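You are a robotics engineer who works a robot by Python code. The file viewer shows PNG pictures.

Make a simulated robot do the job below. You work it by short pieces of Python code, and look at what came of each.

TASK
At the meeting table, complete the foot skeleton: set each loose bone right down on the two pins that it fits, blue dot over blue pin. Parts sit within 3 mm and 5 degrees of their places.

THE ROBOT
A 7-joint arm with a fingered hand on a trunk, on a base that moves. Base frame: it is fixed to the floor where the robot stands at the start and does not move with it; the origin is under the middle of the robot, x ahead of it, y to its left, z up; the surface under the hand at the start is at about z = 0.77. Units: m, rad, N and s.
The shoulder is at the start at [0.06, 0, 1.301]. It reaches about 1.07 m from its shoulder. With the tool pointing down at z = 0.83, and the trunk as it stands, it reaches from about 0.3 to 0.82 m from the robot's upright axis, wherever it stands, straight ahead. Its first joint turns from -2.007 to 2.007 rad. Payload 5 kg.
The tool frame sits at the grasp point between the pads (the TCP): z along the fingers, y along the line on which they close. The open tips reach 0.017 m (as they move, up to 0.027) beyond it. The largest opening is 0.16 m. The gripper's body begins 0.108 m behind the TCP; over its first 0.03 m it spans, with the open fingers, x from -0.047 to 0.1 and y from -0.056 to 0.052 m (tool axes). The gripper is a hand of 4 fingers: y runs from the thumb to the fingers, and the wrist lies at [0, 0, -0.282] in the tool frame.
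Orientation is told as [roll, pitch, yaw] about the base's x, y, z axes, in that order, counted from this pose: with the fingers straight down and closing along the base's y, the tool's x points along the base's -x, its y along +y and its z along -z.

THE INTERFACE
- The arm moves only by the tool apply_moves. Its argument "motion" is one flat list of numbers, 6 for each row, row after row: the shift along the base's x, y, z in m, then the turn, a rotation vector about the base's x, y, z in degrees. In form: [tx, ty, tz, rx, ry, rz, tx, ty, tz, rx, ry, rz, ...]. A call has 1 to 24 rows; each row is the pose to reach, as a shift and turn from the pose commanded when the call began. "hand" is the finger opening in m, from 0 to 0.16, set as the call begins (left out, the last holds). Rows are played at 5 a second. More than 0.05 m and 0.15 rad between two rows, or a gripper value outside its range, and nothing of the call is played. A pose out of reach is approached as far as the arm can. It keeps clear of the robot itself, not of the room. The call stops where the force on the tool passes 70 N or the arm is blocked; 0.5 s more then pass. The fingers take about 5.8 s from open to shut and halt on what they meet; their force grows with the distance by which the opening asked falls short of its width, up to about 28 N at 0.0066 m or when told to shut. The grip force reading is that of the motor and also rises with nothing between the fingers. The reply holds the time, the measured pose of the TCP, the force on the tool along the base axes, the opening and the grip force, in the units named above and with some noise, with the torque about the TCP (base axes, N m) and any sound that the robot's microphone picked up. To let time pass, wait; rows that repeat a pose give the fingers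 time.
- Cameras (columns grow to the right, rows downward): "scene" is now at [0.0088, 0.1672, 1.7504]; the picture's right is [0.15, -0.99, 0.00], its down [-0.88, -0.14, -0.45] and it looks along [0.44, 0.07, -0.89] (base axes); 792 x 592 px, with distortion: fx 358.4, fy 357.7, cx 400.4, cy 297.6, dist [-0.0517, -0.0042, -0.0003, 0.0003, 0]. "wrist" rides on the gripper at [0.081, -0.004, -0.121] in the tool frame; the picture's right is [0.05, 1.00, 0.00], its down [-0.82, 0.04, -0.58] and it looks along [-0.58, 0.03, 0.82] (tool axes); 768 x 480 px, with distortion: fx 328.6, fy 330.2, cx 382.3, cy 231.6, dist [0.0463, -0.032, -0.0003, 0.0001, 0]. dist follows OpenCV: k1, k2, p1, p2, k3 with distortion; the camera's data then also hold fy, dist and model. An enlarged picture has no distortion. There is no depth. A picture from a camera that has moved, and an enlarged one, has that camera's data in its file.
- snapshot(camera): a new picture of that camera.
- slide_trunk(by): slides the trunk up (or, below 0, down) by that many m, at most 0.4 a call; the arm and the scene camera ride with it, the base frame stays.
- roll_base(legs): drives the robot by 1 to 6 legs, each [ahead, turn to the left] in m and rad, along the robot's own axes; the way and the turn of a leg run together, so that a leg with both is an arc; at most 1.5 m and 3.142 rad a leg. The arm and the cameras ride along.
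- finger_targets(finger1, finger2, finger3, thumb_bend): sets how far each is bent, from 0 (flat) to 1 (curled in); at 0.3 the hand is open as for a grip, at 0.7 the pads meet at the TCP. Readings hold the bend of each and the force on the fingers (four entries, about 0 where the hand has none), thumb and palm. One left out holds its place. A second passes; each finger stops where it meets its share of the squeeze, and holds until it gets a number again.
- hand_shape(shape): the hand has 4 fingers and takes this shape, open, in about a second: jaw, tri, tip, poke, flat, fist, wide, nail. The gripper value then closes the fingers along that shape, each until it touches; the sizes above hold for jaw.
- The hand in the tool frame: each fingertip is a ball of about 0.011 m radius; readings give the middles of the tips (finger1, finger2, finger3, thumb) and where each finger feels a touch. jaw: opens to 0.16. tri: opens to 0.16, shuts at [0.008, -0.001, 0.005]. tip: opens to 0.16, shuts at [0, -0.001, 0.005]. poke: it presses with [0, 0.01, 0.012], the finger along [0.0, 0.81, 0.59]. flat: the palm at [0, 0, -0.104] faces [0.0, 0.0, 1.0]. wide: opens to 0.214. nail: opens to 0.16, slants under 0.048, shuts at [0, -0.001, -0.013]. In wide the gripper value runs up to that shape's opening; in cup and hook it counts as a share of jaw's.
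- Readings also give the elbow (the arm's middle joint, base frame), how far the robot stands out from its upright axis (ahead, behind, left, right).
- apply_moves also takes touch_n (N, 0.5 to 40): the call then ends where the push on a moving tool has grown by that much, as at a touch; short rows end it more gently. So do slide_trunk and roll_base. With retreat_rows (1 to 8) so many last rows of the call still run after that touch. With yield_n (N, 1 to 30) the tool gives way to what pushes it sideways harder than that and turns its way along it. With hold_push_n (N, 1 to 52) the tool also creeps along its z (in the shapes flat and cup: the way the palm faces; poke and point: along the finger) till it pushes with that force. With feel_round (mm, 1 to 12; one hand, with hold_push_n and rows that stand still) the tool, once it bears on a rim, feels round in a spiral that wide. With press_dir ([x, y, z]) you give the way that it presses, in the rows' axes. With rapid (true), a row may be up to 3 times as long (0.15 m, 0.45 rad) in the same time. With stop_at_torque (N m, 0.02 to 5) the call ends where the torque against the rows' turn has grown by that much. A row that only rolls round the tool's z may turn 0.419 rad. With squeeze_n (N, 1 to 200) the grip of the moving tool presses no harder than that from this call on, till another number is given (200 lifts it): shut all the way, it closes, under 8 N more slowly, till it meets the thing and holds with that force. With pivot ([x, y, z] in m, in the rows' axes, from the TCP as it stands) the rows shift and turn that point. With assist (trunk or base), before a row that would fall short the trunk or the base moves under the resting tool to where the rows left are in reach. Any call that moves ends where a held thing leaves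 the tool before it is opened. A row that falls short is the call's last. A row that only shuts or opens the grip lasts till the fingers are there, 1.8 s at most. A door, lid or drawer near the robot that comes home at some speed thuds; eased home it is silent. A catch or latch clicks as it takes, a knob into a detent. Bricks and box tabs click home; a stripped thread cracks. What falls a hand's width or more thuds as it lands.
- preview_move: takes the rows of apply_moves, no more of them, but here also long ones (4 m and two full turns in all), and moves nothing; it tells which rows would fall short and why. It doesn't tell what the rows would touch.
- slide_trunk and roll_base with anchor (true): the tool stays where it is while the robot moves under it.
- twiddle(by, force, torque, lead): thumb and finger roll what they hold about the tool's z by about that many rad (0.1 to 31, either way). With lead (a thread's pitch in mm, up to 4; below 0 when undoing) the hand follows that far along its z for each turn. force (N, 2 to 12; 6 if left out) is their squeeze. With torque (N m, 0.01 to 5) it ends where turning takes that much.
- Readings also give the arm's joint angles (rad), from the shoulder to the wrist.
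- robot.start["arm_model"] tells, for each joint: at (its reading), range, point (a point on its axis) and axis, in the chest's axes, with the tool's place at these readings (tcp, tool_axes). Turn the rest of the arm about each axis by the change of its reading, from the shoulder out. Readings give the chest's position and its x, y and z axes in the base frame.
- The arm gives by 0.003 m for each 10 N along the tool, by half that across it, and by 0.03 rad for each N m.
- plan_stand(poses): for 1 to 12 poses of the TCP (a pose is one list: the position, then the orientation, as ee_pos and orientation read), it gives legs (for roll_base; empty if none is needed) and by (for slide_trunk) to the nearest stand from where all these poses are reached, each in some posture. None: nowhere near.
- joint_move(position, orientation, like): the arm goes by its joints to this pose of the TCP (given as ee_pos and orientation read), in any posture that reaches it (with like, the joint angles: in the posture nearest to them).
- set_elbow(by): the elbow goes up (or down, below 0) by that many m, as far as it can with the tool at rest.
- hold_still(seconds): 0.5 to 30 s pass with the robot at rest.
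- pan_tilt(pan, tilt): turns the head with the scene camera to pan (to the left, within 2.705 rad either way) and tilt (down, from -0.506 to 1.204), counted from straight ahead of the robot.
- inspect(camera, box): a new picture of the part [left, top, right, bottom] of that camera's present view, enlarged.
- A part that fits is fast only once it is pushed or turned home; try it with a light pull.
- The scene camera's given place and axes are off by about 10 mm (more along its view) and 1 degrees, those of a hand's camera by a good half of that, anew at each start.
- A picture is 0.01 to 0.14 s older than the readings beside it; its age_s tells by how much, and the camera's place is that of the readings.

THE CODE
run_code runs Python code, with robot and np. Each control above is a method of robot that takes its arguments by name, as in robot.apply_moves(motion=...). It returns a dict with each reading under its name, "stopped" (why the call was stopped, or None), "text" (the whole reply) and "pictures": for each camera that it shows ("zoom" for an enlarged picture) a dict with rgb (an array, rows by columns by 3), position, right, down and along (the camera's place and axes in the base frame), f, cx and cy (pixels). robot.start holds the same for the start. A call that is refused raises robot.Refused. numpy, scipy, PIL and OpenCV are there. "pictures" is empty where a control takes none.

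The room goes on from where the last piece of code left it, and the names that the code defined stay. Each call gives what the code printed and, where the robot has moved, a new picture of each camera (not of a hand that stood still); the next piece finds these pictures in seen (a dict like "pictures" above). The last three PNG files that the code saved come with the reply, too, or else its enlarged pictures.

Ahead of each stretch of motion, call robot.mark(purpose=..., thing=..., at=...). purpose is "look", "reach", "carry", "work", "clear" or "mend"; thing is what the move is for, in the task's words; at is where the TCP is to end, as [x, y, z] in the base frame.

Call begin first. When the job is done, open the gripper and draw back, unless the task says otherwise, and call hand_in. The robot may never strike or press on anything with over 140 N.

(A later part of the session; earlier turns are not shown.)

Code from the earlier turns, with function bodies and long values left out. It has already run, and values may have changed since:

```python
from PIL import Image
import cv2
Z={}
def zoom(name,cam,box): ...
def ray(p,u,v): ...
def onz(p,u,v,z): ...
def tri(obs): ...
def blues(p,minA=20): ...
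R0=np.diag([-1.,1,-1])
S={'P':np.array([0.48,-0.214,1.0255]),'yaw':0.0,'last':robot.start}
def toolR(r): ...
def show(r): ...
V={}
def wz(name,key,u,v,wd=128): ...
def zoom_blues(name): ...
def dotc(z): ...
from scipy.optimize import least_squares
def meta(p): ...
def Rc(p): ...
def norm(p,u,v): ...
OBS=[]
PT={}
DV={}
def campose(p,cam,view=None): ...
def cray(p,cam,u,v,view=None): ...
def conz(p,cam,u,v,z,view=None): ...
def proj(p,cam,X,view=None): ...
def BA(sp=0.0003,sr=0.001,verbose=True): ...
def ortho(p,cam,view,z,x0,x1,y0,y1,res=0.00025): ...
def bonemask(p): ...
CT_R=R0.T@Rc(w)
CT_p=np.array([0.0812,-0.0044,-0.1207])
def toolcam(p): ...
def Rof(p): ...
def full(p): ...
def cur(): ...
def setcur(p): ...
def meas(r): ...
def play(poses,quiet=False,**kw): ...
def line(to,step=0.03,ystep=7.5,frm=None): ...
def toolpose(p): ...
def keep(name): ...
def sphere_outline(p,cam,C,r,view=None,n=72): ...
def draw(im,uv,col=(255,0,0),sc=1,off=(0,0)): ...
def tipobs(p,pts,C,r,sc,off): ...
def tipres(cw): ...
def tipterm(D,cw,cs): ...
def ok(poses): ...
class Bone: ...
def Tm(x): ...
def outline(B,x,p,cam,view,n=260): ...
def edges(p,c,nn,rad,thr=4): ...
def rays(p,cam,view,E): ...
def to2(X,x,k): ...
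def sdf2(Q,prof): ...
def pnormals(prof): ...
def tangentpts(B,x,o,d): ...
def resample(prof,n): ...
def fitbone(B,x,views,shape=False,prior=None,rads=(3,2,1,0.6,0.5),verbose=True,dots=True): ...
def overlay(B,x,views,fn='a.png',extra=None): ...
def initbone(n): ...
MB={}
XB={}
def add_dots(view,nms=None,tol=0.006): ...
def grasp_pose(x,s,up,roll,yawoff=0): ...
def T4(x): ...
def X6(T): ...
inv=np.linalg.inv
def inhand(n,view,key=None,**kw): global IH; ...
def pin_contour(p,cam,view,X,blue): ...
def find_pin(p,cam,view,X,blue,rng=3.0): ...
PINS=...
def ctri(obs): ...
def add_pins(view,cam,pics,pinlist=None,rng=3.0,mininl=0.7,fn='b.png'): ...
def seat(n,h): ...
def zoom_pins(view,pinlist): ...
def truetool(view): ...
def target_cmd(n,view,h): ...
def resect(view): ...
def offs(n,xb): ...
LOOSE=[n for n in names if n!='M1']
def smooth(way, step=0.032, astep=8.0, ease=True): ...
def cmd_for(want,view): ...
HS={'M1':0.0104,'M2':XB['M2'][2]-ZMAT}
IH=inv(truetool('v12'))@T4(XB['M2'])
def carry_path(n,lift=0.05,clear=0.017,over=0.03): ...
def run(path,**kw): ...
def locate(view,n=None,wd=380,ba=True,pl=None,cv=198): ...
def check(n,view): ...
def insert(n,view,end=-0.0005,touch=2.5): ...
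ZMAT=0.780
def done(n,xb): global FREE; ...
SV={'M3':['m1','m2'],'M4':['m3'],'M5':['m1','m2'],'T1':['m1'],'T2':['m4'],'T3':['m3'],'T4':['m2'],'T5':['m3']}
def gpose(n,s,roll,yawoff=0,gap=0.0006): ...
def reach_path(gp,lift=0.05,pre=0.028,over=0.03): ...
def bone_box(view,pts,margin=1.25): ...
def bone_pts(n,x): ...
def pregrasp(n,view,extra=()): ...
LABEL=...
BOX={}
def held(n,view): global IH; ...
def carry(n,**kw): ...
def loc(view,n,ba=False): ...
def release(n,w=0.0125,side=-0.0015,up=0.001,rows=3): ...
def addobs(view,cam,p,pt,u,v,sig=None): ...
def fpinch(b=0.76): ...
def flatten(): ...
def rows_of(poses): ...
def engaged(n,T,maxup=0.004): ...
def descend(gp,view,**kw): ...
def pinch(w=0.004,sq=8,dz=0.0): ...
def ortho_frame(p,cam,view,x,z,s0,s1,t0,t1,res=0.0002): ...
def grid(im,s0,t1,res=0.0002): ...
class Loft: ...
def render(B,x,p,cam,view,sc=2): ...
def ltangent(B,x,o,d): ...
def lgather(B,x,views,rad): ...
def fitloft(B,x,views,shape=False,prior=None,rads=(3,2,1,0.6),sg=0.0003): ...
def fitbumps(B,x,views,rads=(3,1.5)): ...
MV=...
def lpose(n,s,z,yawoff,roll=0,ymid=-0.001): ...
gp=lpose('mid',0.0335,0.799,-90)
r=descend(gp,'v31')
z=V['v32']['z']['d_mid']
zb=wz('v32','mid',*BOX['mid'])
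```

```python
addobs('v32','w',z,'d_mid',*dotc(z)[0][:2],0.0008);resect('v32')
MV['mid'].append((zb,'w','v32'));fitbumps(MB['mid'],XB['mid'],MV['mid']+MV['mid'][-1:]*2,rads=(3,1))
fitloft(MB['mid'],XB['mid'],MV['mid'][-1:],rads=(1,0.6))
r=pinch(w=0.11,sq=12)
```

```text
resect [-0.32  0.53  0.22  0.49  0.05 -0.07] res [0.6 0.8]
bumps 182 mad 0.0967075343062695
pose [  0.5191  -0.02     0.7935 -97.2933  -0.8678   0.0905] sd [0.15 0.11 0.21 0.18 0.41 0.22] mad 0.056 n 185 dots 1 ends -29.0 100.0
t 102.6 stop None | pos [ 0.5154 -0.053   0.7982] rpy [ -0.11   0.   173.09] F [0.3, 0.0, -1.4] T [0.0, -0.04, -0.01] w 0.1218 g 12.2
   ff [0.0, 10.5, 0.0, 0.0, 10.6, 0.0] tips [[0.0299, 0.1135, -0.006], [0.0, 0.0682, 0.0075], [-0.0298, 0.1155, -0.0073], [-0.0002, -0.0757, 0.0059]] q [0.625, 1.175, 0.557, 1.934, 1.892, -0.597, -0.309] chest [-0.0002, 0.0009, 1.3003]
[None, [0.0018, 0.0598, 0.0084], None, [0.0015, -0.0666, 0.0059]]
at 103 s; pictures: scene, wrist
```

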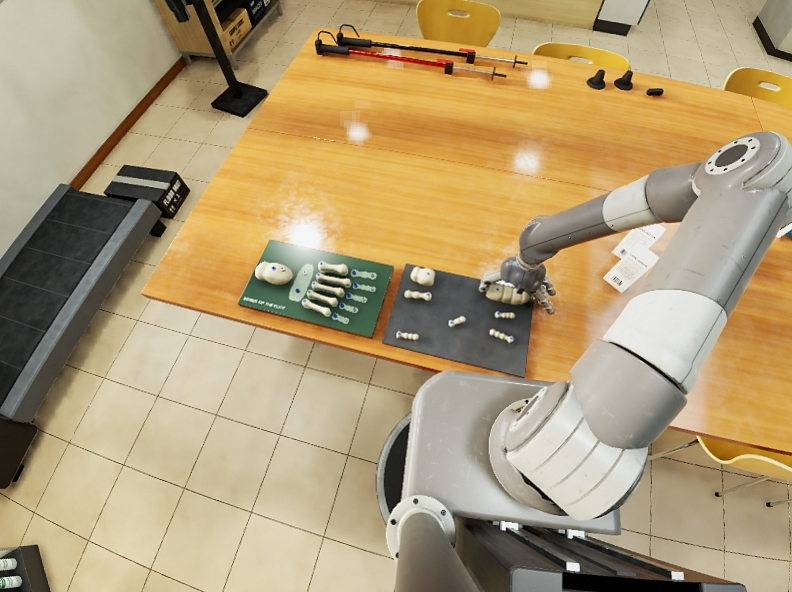

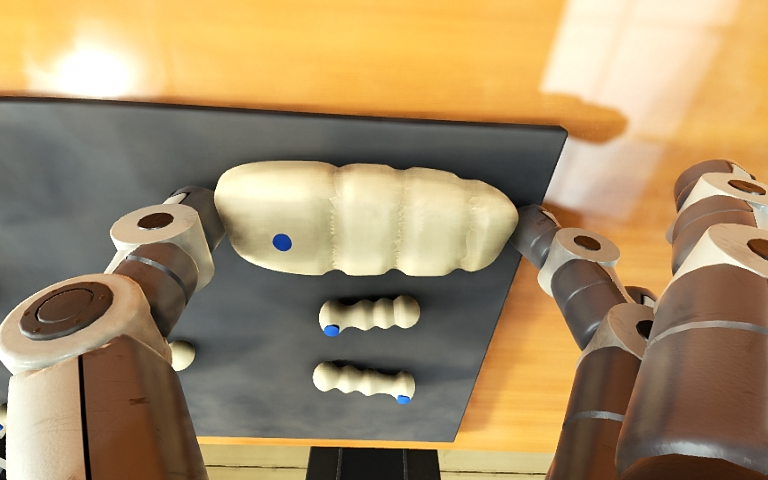

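```python
def handcam(z):
    q=dict(z);q['position']=R0@CT_p;q['right'],q['down'],q['along']=(R0@CT_R).T;return q
def inhand(n,view,key=None,**kw):
    global IH
    q=handcam(V[view]['z'][key or n]);B=MB[n];x0=X6(IH)
    t,R=Tm(x0);D=t+R[:,2]*B.hd;uv=proj(q,'w',D);ds=dotc(q)
    if ds:
        d=min(ds,key=lambda d:np.hypot(d[0]-uv[0],d[1]-uv[1]));sh=conz(q,'w',d[0],d[1],D[2])-D
        if np.linalg.norm(sh)<0.008: x0[:3]+=sh
    x=(fitbone if isinstance(B,Bone) else fitloft)(B,x0,[(q,'w',None)],**kw);overlay(B,x,[(q,'w',None)]);IH=T4(x);return x
def held(n,view):
    global IH
    keep(view)
    if isinstance(MB[n],Bone): BOX[n]=bone_box(view,bone_pts(n,XB[n]),1.1)
    wz(view,n,*BOX[n]);IH=inv(truetool(view))@T4(XB[n]);x0=X6(IH);x=inhand(n,view);d=x-x0;d[3]=(d[3]+180)%360-180;print('moved in grasp',d*[1e3,1e3,1e3,1,1,1])
    ff=S['last']['finger forces'];assert ff[1]>2 and ff[4]>2 and np.abs(d[3:]).max()<5,'check the grasp'
HS['mid']=XB['mid'][2]-ZMAT
held('mid','v33');r=carry('mid',lift=0.065,over=0.035)
```

```text
v33 tool by cam [  0.515   -0.0539   0.7985 173.0612   0.0084  -0.0276] cmd [   0.5144   -0.0537    0.7976 -187.1633   -0.0255    0.315 ] scene [0.0088 0.1672 1.7498]
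pose [-0.0006 -0.0372 -0.0049 89.6924 -0.9216  0.1032] sd [0.16 0.11 0.23 0.18 0.41 0.24] mad 0.061 n 171 dots 1 ends -29.0 100.0
moved in grasp [-0.6003 -2.9908  0.0582 -0.0309 -0.909   0.0932]
26 rows; hover [  0.4876   0.5633   0.8335 -96.7979   0.1081   0.9211] IH [-0.0006 -0.0372 -0.0049 89.6924 -0.9216  0.1032]
t 109.0 stop None | pos [0.4875 0.5647 0.8344] rpy [ -0.06   0.69 -96.83] F [0.2, 0.3, -1.1] T [-0.06, 0.05, 0.02] w 0.1271 g 11.6
   ff [0.0, 10.1, 0.0, 0.0, 10.3, 0.0] tips [[0.0301, 0.0949, 0.0031], [0.0, 0.0682, 0.0075], [-0.0304, 0.0946, 0.0039], [0.0002, -0.0764, 0.0037]] q [-0.492, 1.593, 1.042, 0.955, 2.25, -1.321, -1.269] chest [-0.0001, 0.0013, 1.3002]
at 109 s; pictures: scene, wrist, a.png
```

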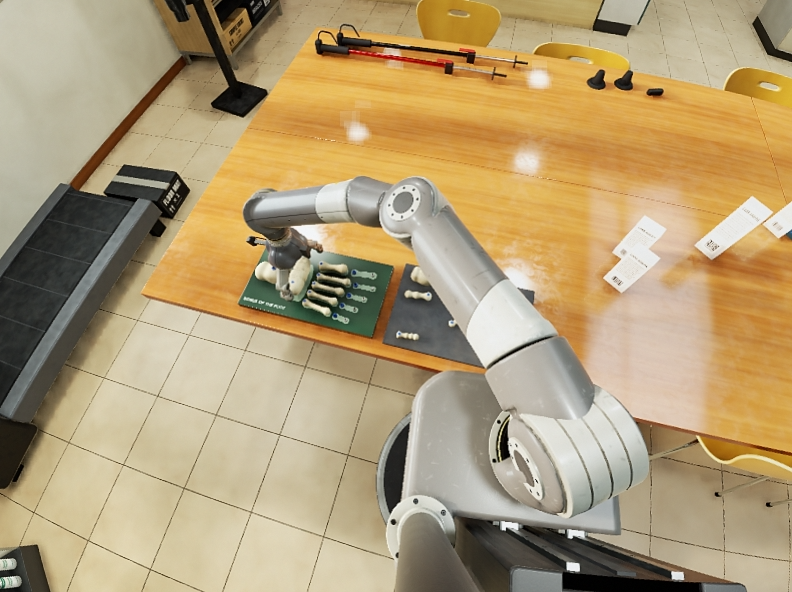

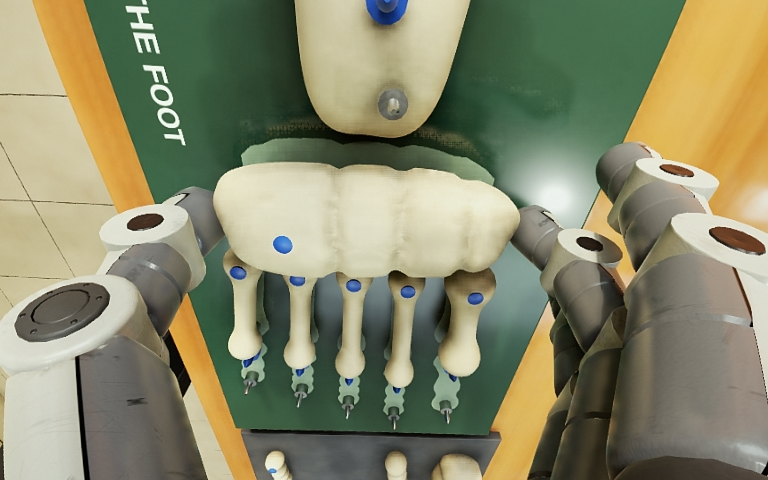

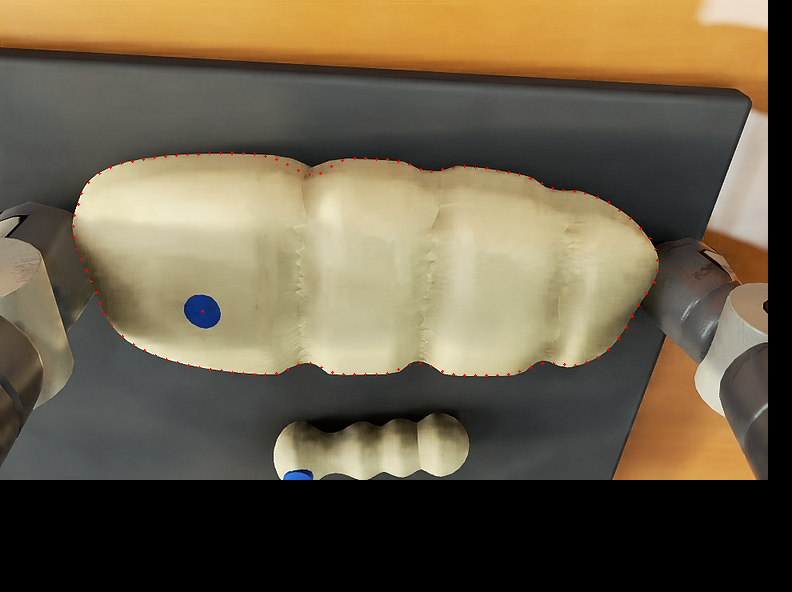

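```python
BIAS={'mid':inv(T4(XB['mid']))@T4(fitloft(MB['mid'],XB['mid'],MV['mid'][-1:],rads=(1,0.6)))}
def check(n,view):
    global IH
    inhand(n,view)
    if n in BIAS: IH=IH@inv(BIAS[n])
    xb=X6(truetool(view)@IH);T=offs(n,xb);return xb,T
xb,T=loc('v34','mid',True);wz('v34','s_talus',393,104);wz('v34','tp',388,62,200)
zoom('h34','scene',[255,250,335,310]);DV['s34']=DV['s0']
overlay(MB['mid'],xb,[(Z['h34'],'s','s34'),(V['v34']['z']['mid'],'w','v34')],extra=[PT[k] for k in PINS]);Image.fromarray(V['v34']['z']['tp']['rgb']).save('b.png')
```

```text
pose [  0.5191  -0.02     0.7935 -97.2933  -0.8678   0.0905] sd [0.15 0.11 0.21 0.18 0.41 0.22] mad 0.056 n 185 dots 1 ends -29.0 100.0
v34 tool by cam [  0.4886   0.5646   0.8336 -96.8691   0.0703   0.6316] cmd [  0.4876   0.5633   0.8335 -96.7979   0.1081   0.9211] scene [0.009  0.1678 1.7496]
v34 {'s_T1': (0.88, 0.01), 's_T2': (0.88, 0.0), 's_T3': (0.9, 0.01), 's_T4': (0.88, 0.0), 's_T5': (0.9, -0.0)}
   p_M1 area ratio 1.2
   p_M2 area ratio 1.11
   p_M3 area ratio 1.12
   p_M4 area ratio 0.96
   p_M5 area ratio 1.13
chi2 222.7 dof 408
w [ 2.0974 -0.8673  5.8323 14.5879  0.471   0.8651] +- [0.2018 0.3571 0.5162 0.7475 0.7298 0.6312]
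s [-13.3994   1.139   14.7056 -10.7332  -8.5884  28.1392] +- [1.9764 2.4506 0.9251 2.6646 2.2462 1.5095]
pose [-0.0007 -0.0367 -0.0032 89.7255 -1.5202  0.8114] sd [0.15 0.11 0.2  0.17 0.4  0.22] mad 0.063 n 195 dots 1 ends -29.0 100.0
mid over collars (along,across,up) blue [ 0.76  1.4  31.69] steel [ 0.76  1.45 30.94] yaw,roll,pitch [0.04 0.06 0.7 ]
at 109 s; pictures: a.png, b.png
```

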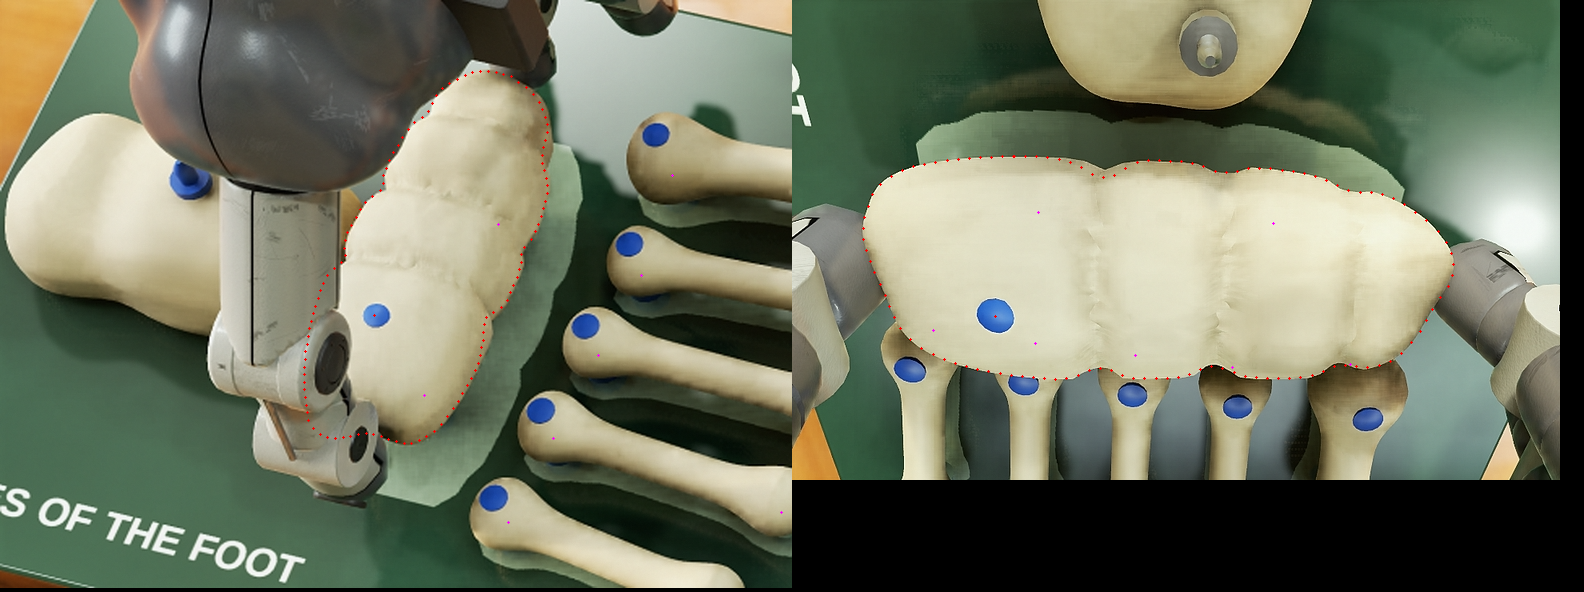

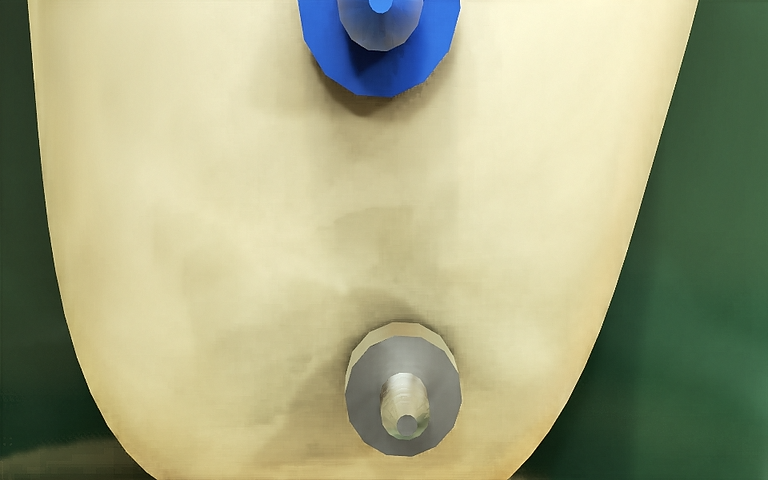

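```python
OBS[:]=[o for o in OBS if not(o[0]=='v34' and o[2]=='p_M4')];resect('v34')
r=insert('mid','v34',end=-0.0005,touch=3)
```

```text
resect [-0.31 -0.26 -0.76  2.31  0.49 -0.13] res [0.5 0.4 0.5 0.2 0.7 0.6 0.9 1.  0.4]
to [  0.4866   0.562    0.8153 -96.8235   0.807    0.8508]
t 111.0 stop stopped in row 7: the force on the tool changed by as much as was asked; the commanded pose now lies on the row's line, as far along as the tool got | pos [0.4874 0.5634 0.8208] rpy [  0.57   0.4  -96.83] F [-0.1, 0.3, -2.2] T [-0.04, -0.03, 0.0] w 0.1267 g 11.8
   ff [0.0, 10.0, 0.0, 0.0, 10.8, 0.1] tips [[0.0301, 0.0949, 0.0031], [0.0, 0.0682, 0.0075], [-0.0304, 0.0946, 0.0039], [0.0002, -0.0764, 0.0037]] q [-0.503, 1.609, 1.028, 0.946, 2.231, -1.304, -1.264] chest [-0.0001, 0.0015, 1.3002]
at 111 s; pictures: scene, wrist
```

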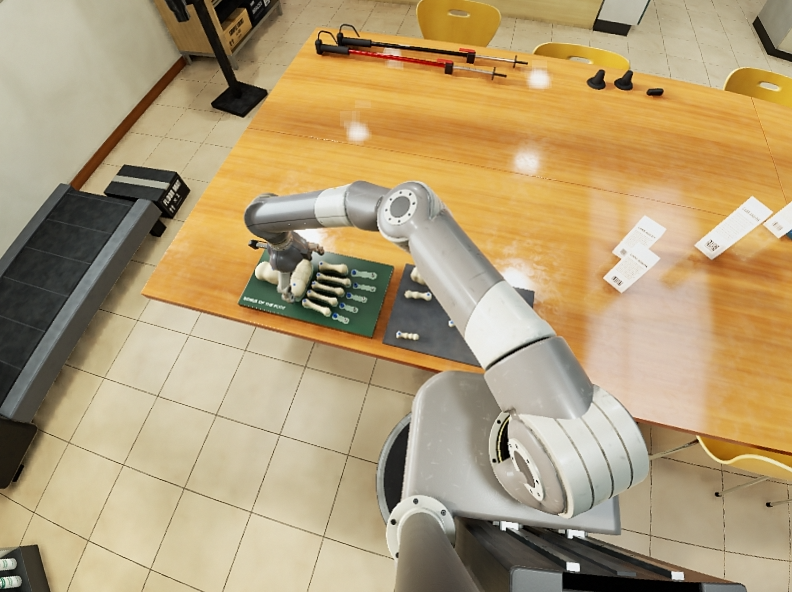

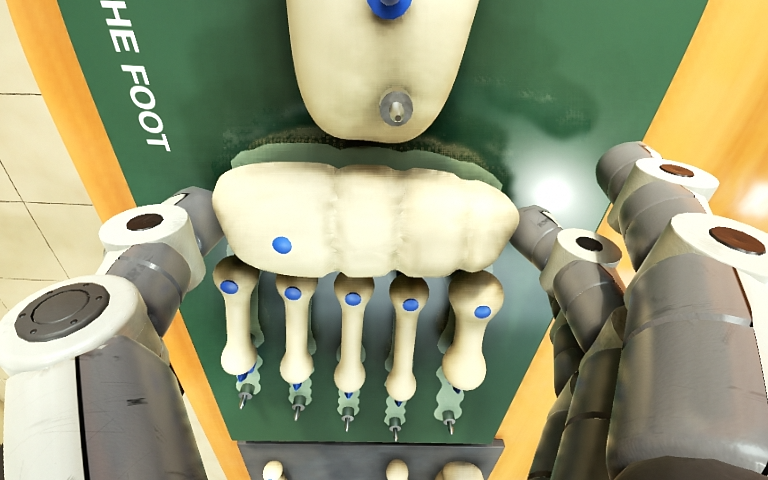

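```python
print(r.get('touch'));xb,T=loc('v35','mid');wz('v35','tp',388,66,220)
if engaged('mid',T,0.002): r=release('mid',w=0.145,side=-0.002,up=0.0,rows=3)
Image.fromarray(V['v35']['z']['tp']['rgb']).save('b.png')
```

```text
[None, [0.0021, 0.0597, 0.0085], None, [0.0024, -0.0675, 0.0061]]
v35 tool by cam [  0.4869   0.5632   0.8206 -96.8041   0.6164   0.3929] cmd [  0.4866   0.562    0.8208 -96.8235   0.807    0.8508] scene [0.0089 0.1681 1.7496]
v35 {'s_T1': (0.85, -0.02), 's_T2': (0.88, -0.02), 's_T3': (0.88, -0.03), 's_T4': (0.9, -0.02), 's_T5': (0.9, -0.03)}
   p_M1 area ratio 1.24
   p_M2 area ratio 1.22
   p_M3 area ratio 1.14
   p_M4 area ratio 1.13
   p_M5 area ratio 1.19
resect [ 0.11 -0.38  0.14 -0.84 -0.65 -1.17] res [0.5 0.4 0.1 0.1 0.3 1.3 0.7 0.2 0.3 0.9]
pose [-0.0007 -0.037  -0.0032 89.6611 -0.6204  0.7983] sd [0.16 0.11 0.21 0.18 0.41 0.23] mad 0.068 n 192 dots 1 ends -29.0 100.0
mid over collars (along,across,up) blue [-0.39 -0.51 19.41] steel [-0.39 -0.55 19.36] yaw,roll,pitch [-0.03  0.56  0.05]
at 111 s; pictures: a.png, b.png
```

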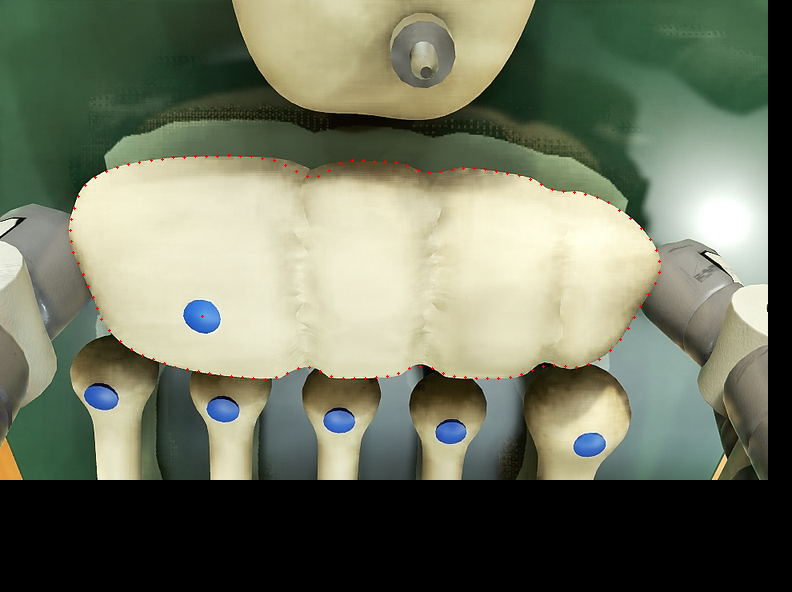

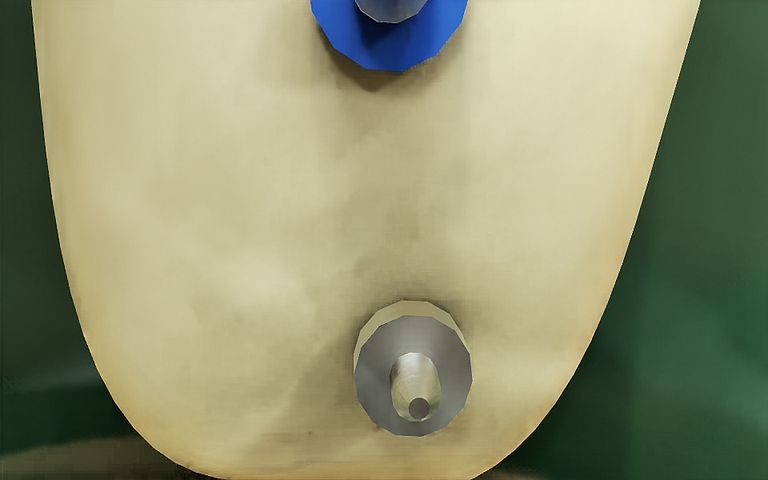

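```python
t2=target_cmd('mid','v35',HS['mid']-0.0005);t2[3:]=cur()[3:];t1=t2.copy();t1[2]=cur()[2]-0.001;print(cur(),t2)
r=play([t1]+line(t2,0.0015,frm=t1),touch_n=7)
if r['stopped']: t2[2]=r['ee_pos'][2];setcur(t2)
```

```text
[  0.4866   0.562    0.8208 -96.8235   0.807    0.8508] [  0.4871   0.5625   0.8145 -96.8235   0.807    0.8508]
t 112.3 stop None | pos [0.4859 0.5622 0.8141] rpy [  0.52   0.4  -96.83] F [-0.8, 2.6, -0.3] T [0.04, 0.02, -0.1] w 0.1255 g 11.9
   ff [0.0, 9.6, 0.0, 0.0, 10.8, 0.0] tips [[0.0301, 0.0949, 0.0031], [-0.0003, 0.0683, 0.0063], [-0.0304, 0.0946, 0.0039], [0.0002, -0.0764, 0.0037]] q [-0.506, 1.618, 1.026, 0.937, 2.227, -1.299, -1.269] chest [-0.0002, 0.0015, 1.3002]
at 112 s; pictures: scene, wrist
```

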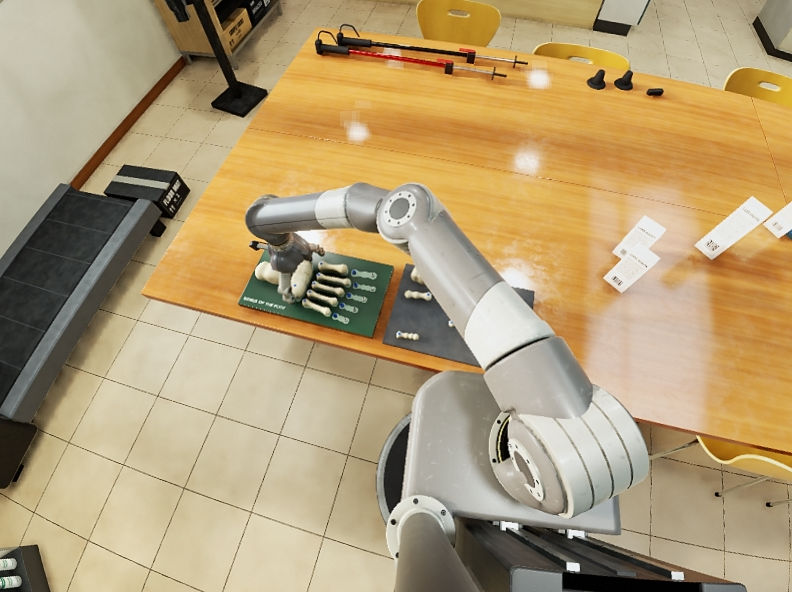

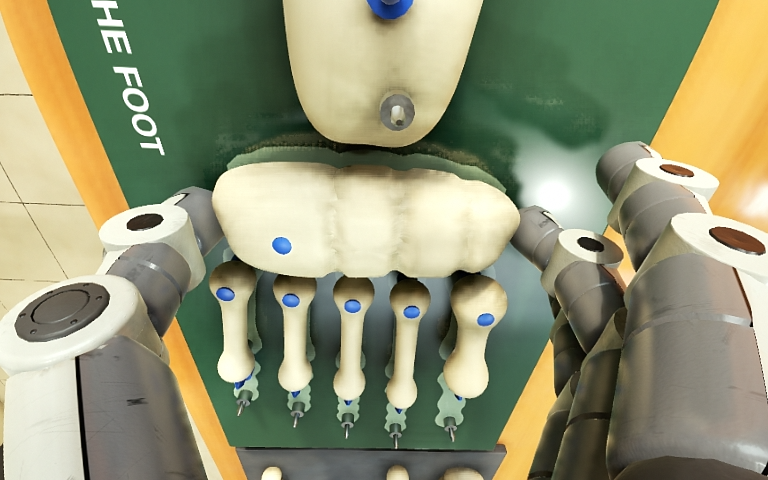

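```python
xb,T=loc('v36','mid');print(HS['mid'])
if engaged('mid',T,0.002): r=release('mid',w=0.145,side=-0.002,up=0.0,rows=3)
```

```text
v36 tool by cam [  0.4864   0.5628   0.816  -96.9905   0.5818   0.4233] cmd [  0.4871   0.5625   0.8145 -96.8235   0.807    0.8508] scene [0.0088 0.1681 1.7496]
v36 {'s_T1': (0.85, -0.02), 's_T2': (0.88, -0.02), 's_T3': (0.88, -0.02), 's_T4': (0.9, -0.01), 's_T5': (0.9, -0.03)}
   p_M1 area ratio 1.24
   p_M2 area ratio 1.26
   p_M3 area ratio 1.24
   p_M4 area ratio 1.25
   p_M5 area ratio 1.24
resect [ 0.54 -0.3  -0.02 -0.02 -0.75  0.88] res [0.2 0.1 0.2 0.2 0.2 1.1 0.6 0.6 0.5 0.6]
pose [-0.0008 -0.037  -0.0029 89.6591 -0.0856  0.6032] sd [0.16 0.11 0.21 0.18 0.41 0.23] mad 0.070 n 179 dots 1 ends -29.0 100.0
mid over collars (along,across,up) blue [-0.25 -0.61 14.81] steel [-0.25 -0.73 14.93] yaw,roll,pitch [-0.11  1.17 -0.11]
0.013588231919315574
t 114.0 stop None | pos [0.4857 0.5624 0.8143] rpy [  0.57   0.4  -96.72] F [0.2, -0.6, 0.3] T [-0.01, 0.0, -0.01] w 0.144 g 0.0
   ff [0.0, 0.0, 0.0, 0.0, 0.0, 0.0] tips [[0.0298, 0.1236, -0.0144], [-0.0003, 0.0827, 0.0058], [-0.0288, 0.1247, -0.0156], [-0.0005, -0.0854, 0.0043]] q [-0.508, 1.62, 1.026, 0.937, 2.225, -1.299, -1.269] chest [-0.0002, 0.0013, 1.3002]
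None
at 114 s; pictures: scene, wrist, a.png
```

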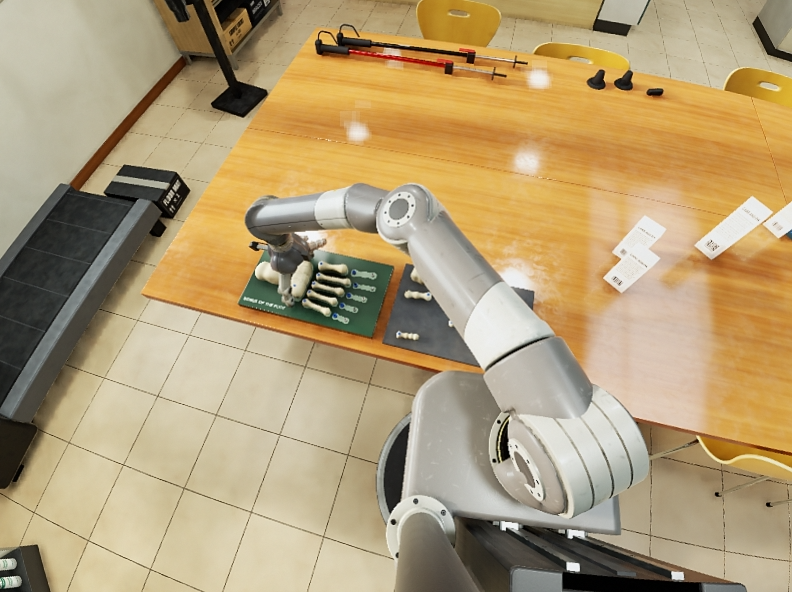

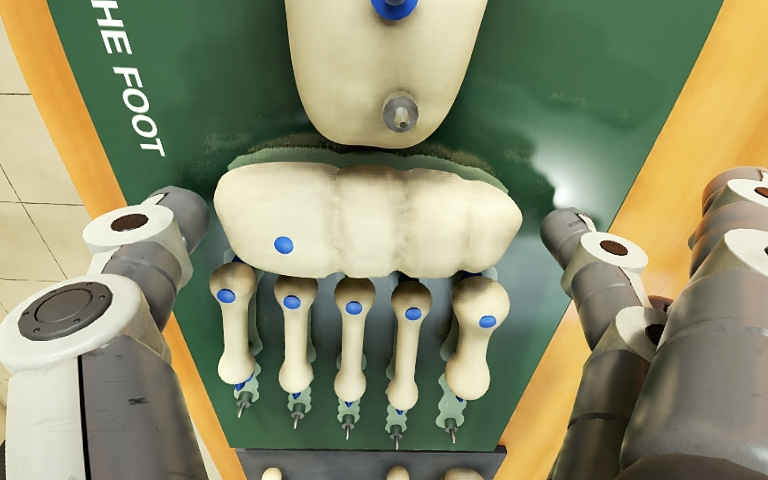

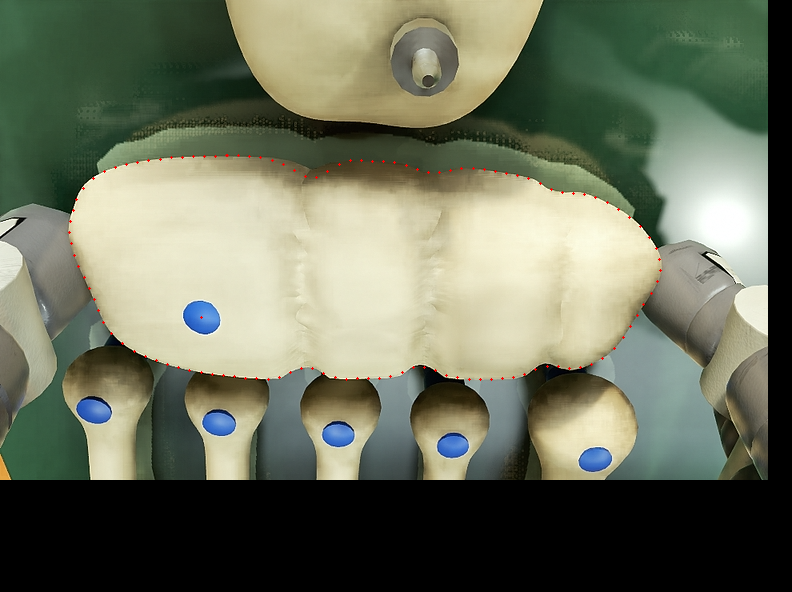

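```python
xb,T=loc('v37','mid');z37=wz('v37','tp',392,70,230)
z34=V['v34']['z']['tp'];z35=V['v35']['z']['tp']
Xs,e=ctri([(Z['b1'],'s','s0',377.3,187),(z34,'w','v34',404,396.5),(z35,'w','v35',414.5,376.5)]);print('steel',Xs,e)
f=find_pin(Z['b1'],'s','s0',Xs,False);print(f[:3] if f else None)
def blue_circle(z,view,zz):
    im=z['rgb'].astype(int);m=(im[...,2]-im[...,0]>10).astype(np.uint8);c=max(cv2.findContours(m,cv2.RETR_EXTERNAL,cv2.CHAIN_APPROX_NONE)[0],key=cv2.contourArea)[:,0];c=c[c[:,1]>3]
    X=np.array([conz(z,'w',u,v,zz,view)[:2] for u,v in c]);s=least_squares(lambda y:(np.linalg.norm(X*1e3-y[:2],axis=1)-y[2]),[*(X.mean(0)*1e3+[0,3]),6],loss='cauchy',f_scale=0.2);return s.x
for z,v in ((z34,'v34'),(z35,'v35'),(z37,'v37')): print(blue_circle(z,v,Xs[2]))
print('tip',conz(z34,'w',380.5,2,Xs[2]+0.01,'v34'),conz(z34,'w',406.5,425,Xs[2]+0.01,'v34'))
Xb=np.array([*blue_circle(z34,'v34',Xs[2])[:2]/1e3,Xs[2]])
im=cv2.resize(Z['b1']['rgb'][140:230,255:415],None,fx=7,fy=7,interpolation=cv2.INTER_CUBIC);a=np.linspace(0,2*np.pi,40);cc=np.c_[np.cos(a),np.sin(a),0*a]
for X,R_ in ((Xb,0.006),(Xs,0.005)):
    draw(im,proj(Z['b1'],'s',X+cc*R_,'s0'),sc=7,off=(255,140));draw(im,proj(Z['b1'],'s',X+cc*0.0008+[0,0,0.01],'s0'),sc=7,off=(255,140))
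Image.fromarray(im).save('b.png');print(np.linalg.norm(Xs-Xb),np.degrees(np.arctan2(*(Xs-Xb)[1::-1])))
```

```text
v37 tool by cam [  0.4863   0.5626   0.8147 -96.9809   0.7148   0.3526] cmd [  0.4851   0.5628   0.8145 -96.8235   0.807    0.8508] scene [0.0088 0.1677 1.7496]
v37 {'s_T1': (0.88, -0.02), 's_T2': (0.88, -0.03), 's_T3': (0.88, -0.02), 's_T4': (0.9, -0.02), 's_T5': (0.9, -0.03)}
   p_M1 area ratio 1.24
   p_M2 area ratio 1.25
   p_M3 area ratio 1.24
   p_M4 area ratio 1.24
   p_M5 area ratio 1.26
resect [ 0.12 -0.08  0.1   0.22  0.54  1.34] res [0.6 0.3 0.2 0.2 0.1 0.9 0.7 0.8 0.6 0.2]
pose [-0.001  -0.0361 -0.0026 89.6106 -1.1854  0.815 ] sd [0.16 0.11 0.21 0.18 0.41 0.22] mad 0.062 n 180 dots 1 ends -29.0 100.0
mid over collars (along,across,up) blue [-0.09 -0.45 13.96] steel [-0.1  -0.57 13.91] yaw,roll,pitch [-0.12  0.01  0.05]
steel [0.497  0.6154 0.8359] 0.00044496478448149496
(array([376.8125, 187.9052]), np.float64(0.8541666666666666), np.float64(-0.022448656179646132))
[496.6335 643.3383   5.9093]
[495.958  643.2369   5.9568]
[496.3989 642.9973   5.9688]
tip [0.4966 0.6432 0.8459] [0.497  0.6157 0.8459]
0.027988970416276814 -89.23038545368145
at 114 s; pictures: a.png, b.png
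```

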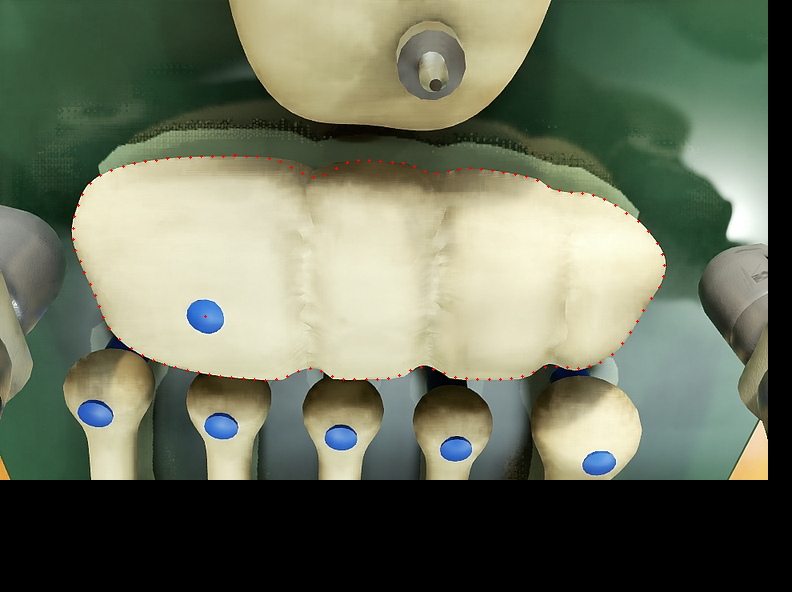

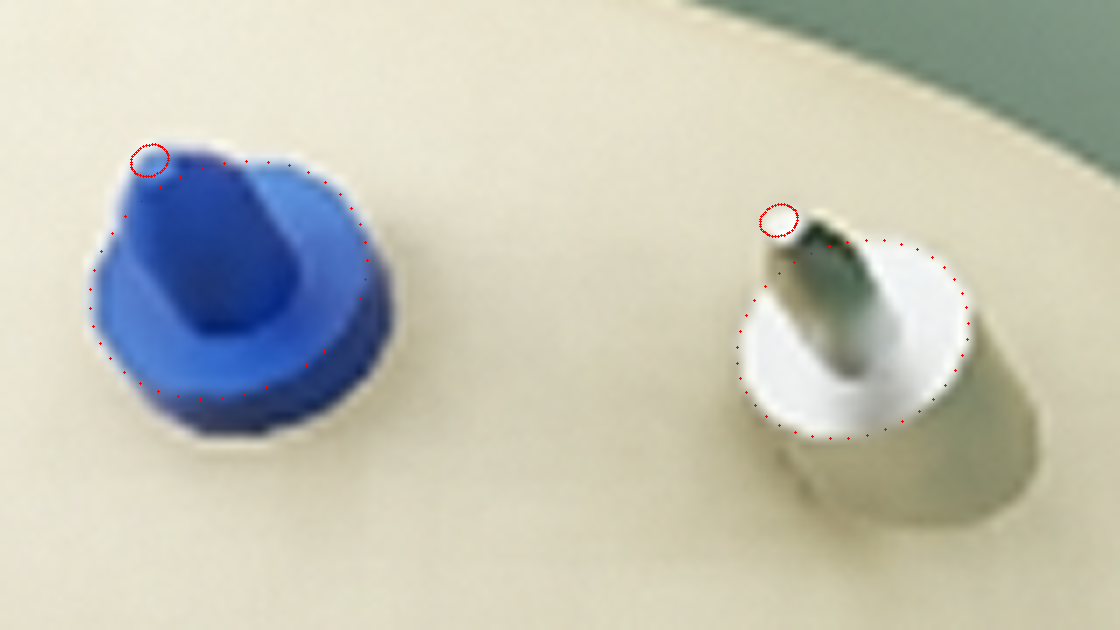

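```python
done('mid',xb)
PT['b_talus']=np.array([0.4965,0.6432,0.836]);PT['s_talus']=np.array([0.497,0.6153,0.836])
gp=lpose('talus',0.009,0.8015,-360,roll=2);path=reach_path(gp,lift=0.07,over=0.03,pre=0.04)
robot.mark(purpose='reach',thing=LABEL['talus'],at=gp[:3].tolist());print(np.array(path[:6]))
r=run(path,hand=0.06);print(r['elbow'])
```

```text
25 rows to [   0.545     0.1975    0.8415 -281.9423    2.        0.    ]
[[   0.4851    0.5628    0.824   -97.8296    0.807     0.8508]
 [   0.4851    0.5628    0.843   -99.8419    0.807     0.8508]
 [   0.4863    0.5552    0.8698 -106.2353    0.8318    0.8332]
 [   0.489     0.5392    0.8784 -114.6567    0.884     0.7959]
 [   0.4918    0.5219    0.8809 -123.0781    0.9407    0.7555]
 [   0.4947    0.5041    0.8815 -131.4994    0.9987    0.7141]]
t 119.9 stop None | pos [0.5452 0.1968 0.8431] rpy [ 1.83 -0.52 78.04] F [0.4, -0.6, -0.3] T [0.01, 0.02, 0.0] w 0.0607 g 0.0
   ff [0.0, 0.0, 0.1, 0.0, 0.0, 0.0] tips [[0.0302, 0.1204, -0.0121], [0.0001, 0.0393, 0.0062], [-0.0303, 0.1207, -0.0116], [-0.0006, -0.0431, 0.0041]] q [-0.012, 1.075, 0.445, 1.758, 2.494, -0.606, 1.342] chest [-0.0001, 0.0008, 1.3003]
[0.415, 0.0209, 1.4523]
at 120 s; pictures: scene, wrist
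```

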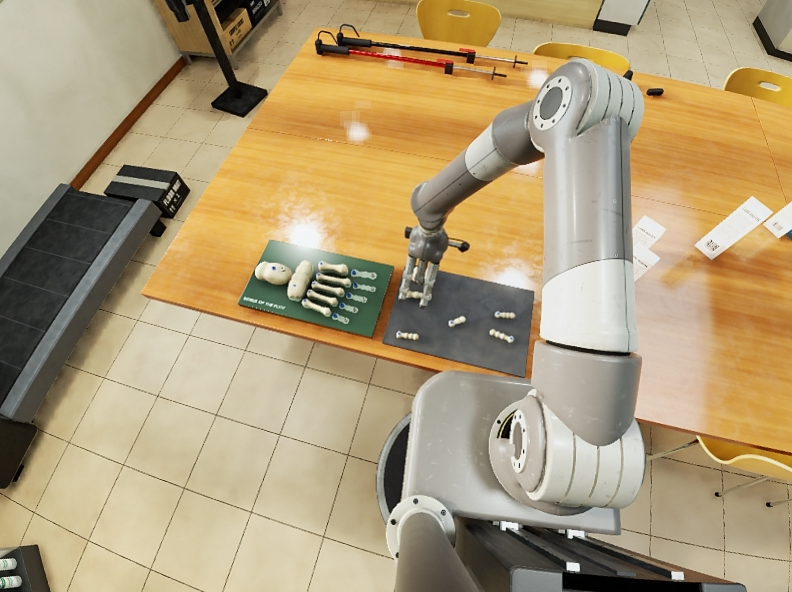

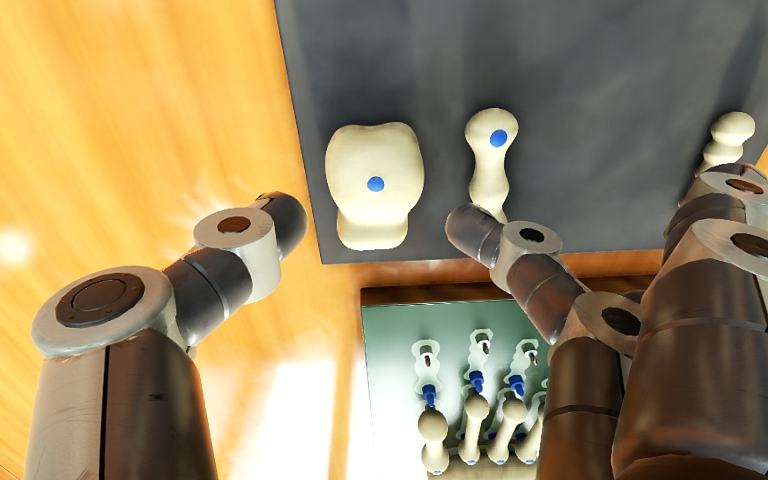

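```python
def pregrasp(n,view,extra=()):
    keep(view);w=V[view]['w'];o,R=campose(w,'w');a=np.linspace(0,2*np.pi,40);found=[]
    for m in LOOSE:
        for z in zoom_pins(view,['d_'+m]):
            X=PT['d_'+m];uv=proj(z,'w',X);A0=cv2.contourArea(proj(z,'w',X+0.004*np.c_[np.cos(a),np.sin(a),0*a]).astype(np.float32));px=z['f']/np.linalg.norm(X-o)/1000
            for u,v,A in dotc(z):
                if np.hypot(u-uv[0],v-uv[1])<3*px and (0.85 if m in('mid','talus') else 1.0)<A/A0<1.5: addobs(view,'w',z,'d_'+m,u,v,0.0008);found.append((m,round(A/A0,2)))
    print(found);BA(0.0005,0.0014,False)
    if n not in [f[0] for f in found]: raise RuntimeError('dot not where expected')
    if isinstance(MB.get(n),Bone):
        zb=wz(view,n,*bone_box(view,bone_pts(n,XB[n]),1.1))
        vs=[(Z[k],'s','s0') for k in SV[n]]+[(zb,'w',view)]+list(extra)
        XB[n]=fitbone(MB[n],[*XB[n][:4],0,0],vs,shape=True,prior=[0.01,0.01,0.01,10,0.2,0.2],rads=(1.5,0.8,0.5));overlay(MB[n],XB[n],vs[1:3],'b.png');HS[n]=XB[n][2]-ZMAT;print('HS',HS[n])
pregrasp('talus','v38');zb=wz('v38','talus',375,186,240);wz('v38','T1',490,165,200)
MV['talus']+=[(zb,'w','v38')]*2
XB['talus']=fitloft(MB['talus'],XB['talus'],MV['talus'],True,[0.01,0.01,0.01,20,0.05,0.05],rads=(3,2,2))
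ims=[grid(ortho_frame(zb,'w','v38',XB['talus'],z,-0.035,0.075,-0.04,0.04),-0.035,0.04) for z in (0.794,0.808)]
Image.fromarray(np.hstack(ims)).save('b.png');overlay(MB['talus'],XB['talus'],MV['talus'][-1:]);print((MB['talus'].prof*1e3).round(1).T)
```

```text
v38 tool by cam [ 0.5455  0.197   0.843  77.9618  1.8878 -0.4358] cmd [   0.545     0.1975    0.8415 -281.9423    2.        0.    ] scene [0.009  0.1671 1.7498]
[('talus', np.float64(1.07)), ('T1', np.float64(1.16))]
chi2 237.1 dof 470
w [ 2.1324 -0.858   5.7133 14.5309  0.503   0.6803] +- [0.1914 0.3547 0.5095 0.7284 0.7105 0.6051]
s [-13.4132   1.0726  14.4952 -10.7255  -8.6276  27.9531] +- [1.9649 2.439  0.9159 2.6533 2.2383 1.5042]
pose [ 0.5442  0.1886  0.796  77.8936 -0.0039  0.0002] sd [0.05 0.06 0.08 0.21 0.05 0.05] mad 0.331 n 1345 dots 7 ends -21.0 50.3
[[-21.  -20.4 -19.9 -19.4 -19.  -18.5 -18.  -17.1 -15.4 -13.1 -10.8  -8.3  -5.7  -3.   -0.3   2.4   5.2   7.8  10.5  13.2  15.8  18.3  20.8  23.3  25.9  28.6
   31.3  34.   36.7  39.4  42.   44.   45.8  47.9  49.6  50.7  51.4  51.6  51.7  50.3]
 [  0.    2.7   5.3   8.   10.7  13.3  16.   18.5  20.5  22.1  23.5  24.5  25.1  25.4  25.6  25.7  25.7  25.4  24.9  24.4  23.6  22.7  21.5  20.5  20.   19.9
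   20.2  20.7  21.   20.9  20.2  18.4  16.4  14.6  12.5  10.    7.4   4.7   2.    0. ]]
at 120 s; pictures: b.png, a.png
```

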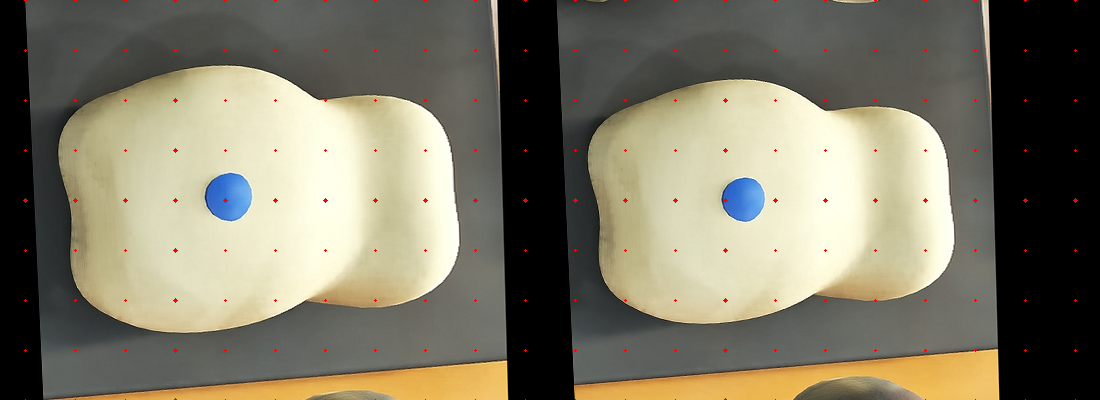

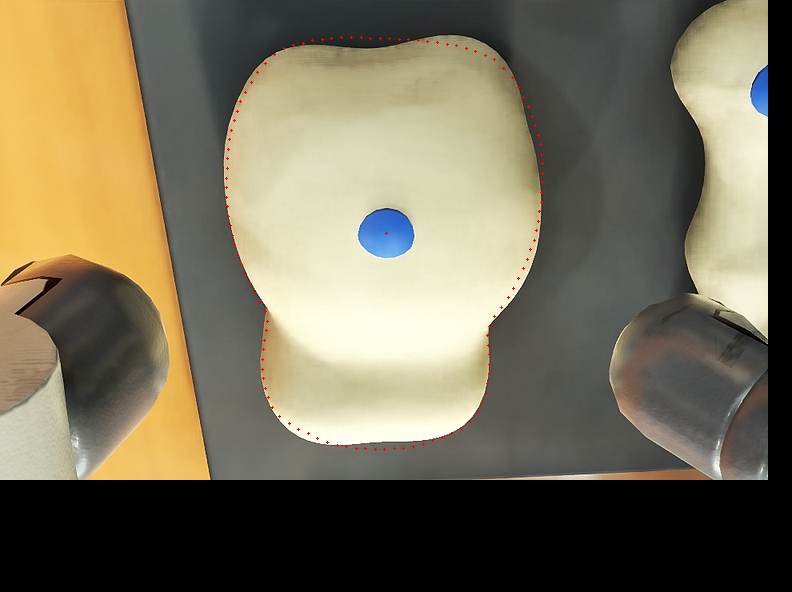

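```python
fitbumps(MB['talus'],XB['talus'],MV['talus'],rads=(3,1.5))
gp=lpose('talus',0.009,0.8005,0,roll=2,ymid=-0.001);r=descend(gp,'v38')
```

```text
bumps 133 mad 0.08760241924227717
t 122.4 stop None | pos [0.545  0.1989 0.7998] rpy [ 1.83  0.   77.98] F [0.3, -0.8, -0.3] T [0.02, 0.03, 0.0] w 0.0607 g 0.0
   ff [0.0, 0.0, 0.1, 0.1, 0.2, 0.0] tips [[0.0302, 0.1204, -0.0121], [0.0001, 0.0393, 0.0062], [-0.0303, 0.1207, -0.0116], [-0.0006, -0.0431, 0.0041]] q [-0.056, 1.164, 0.4, 1.698, 2.45, -0.564, 1.356] chest [-0.0002, 0.0011, 1.3003]
at 122 s; pictures: scene, wrist
```

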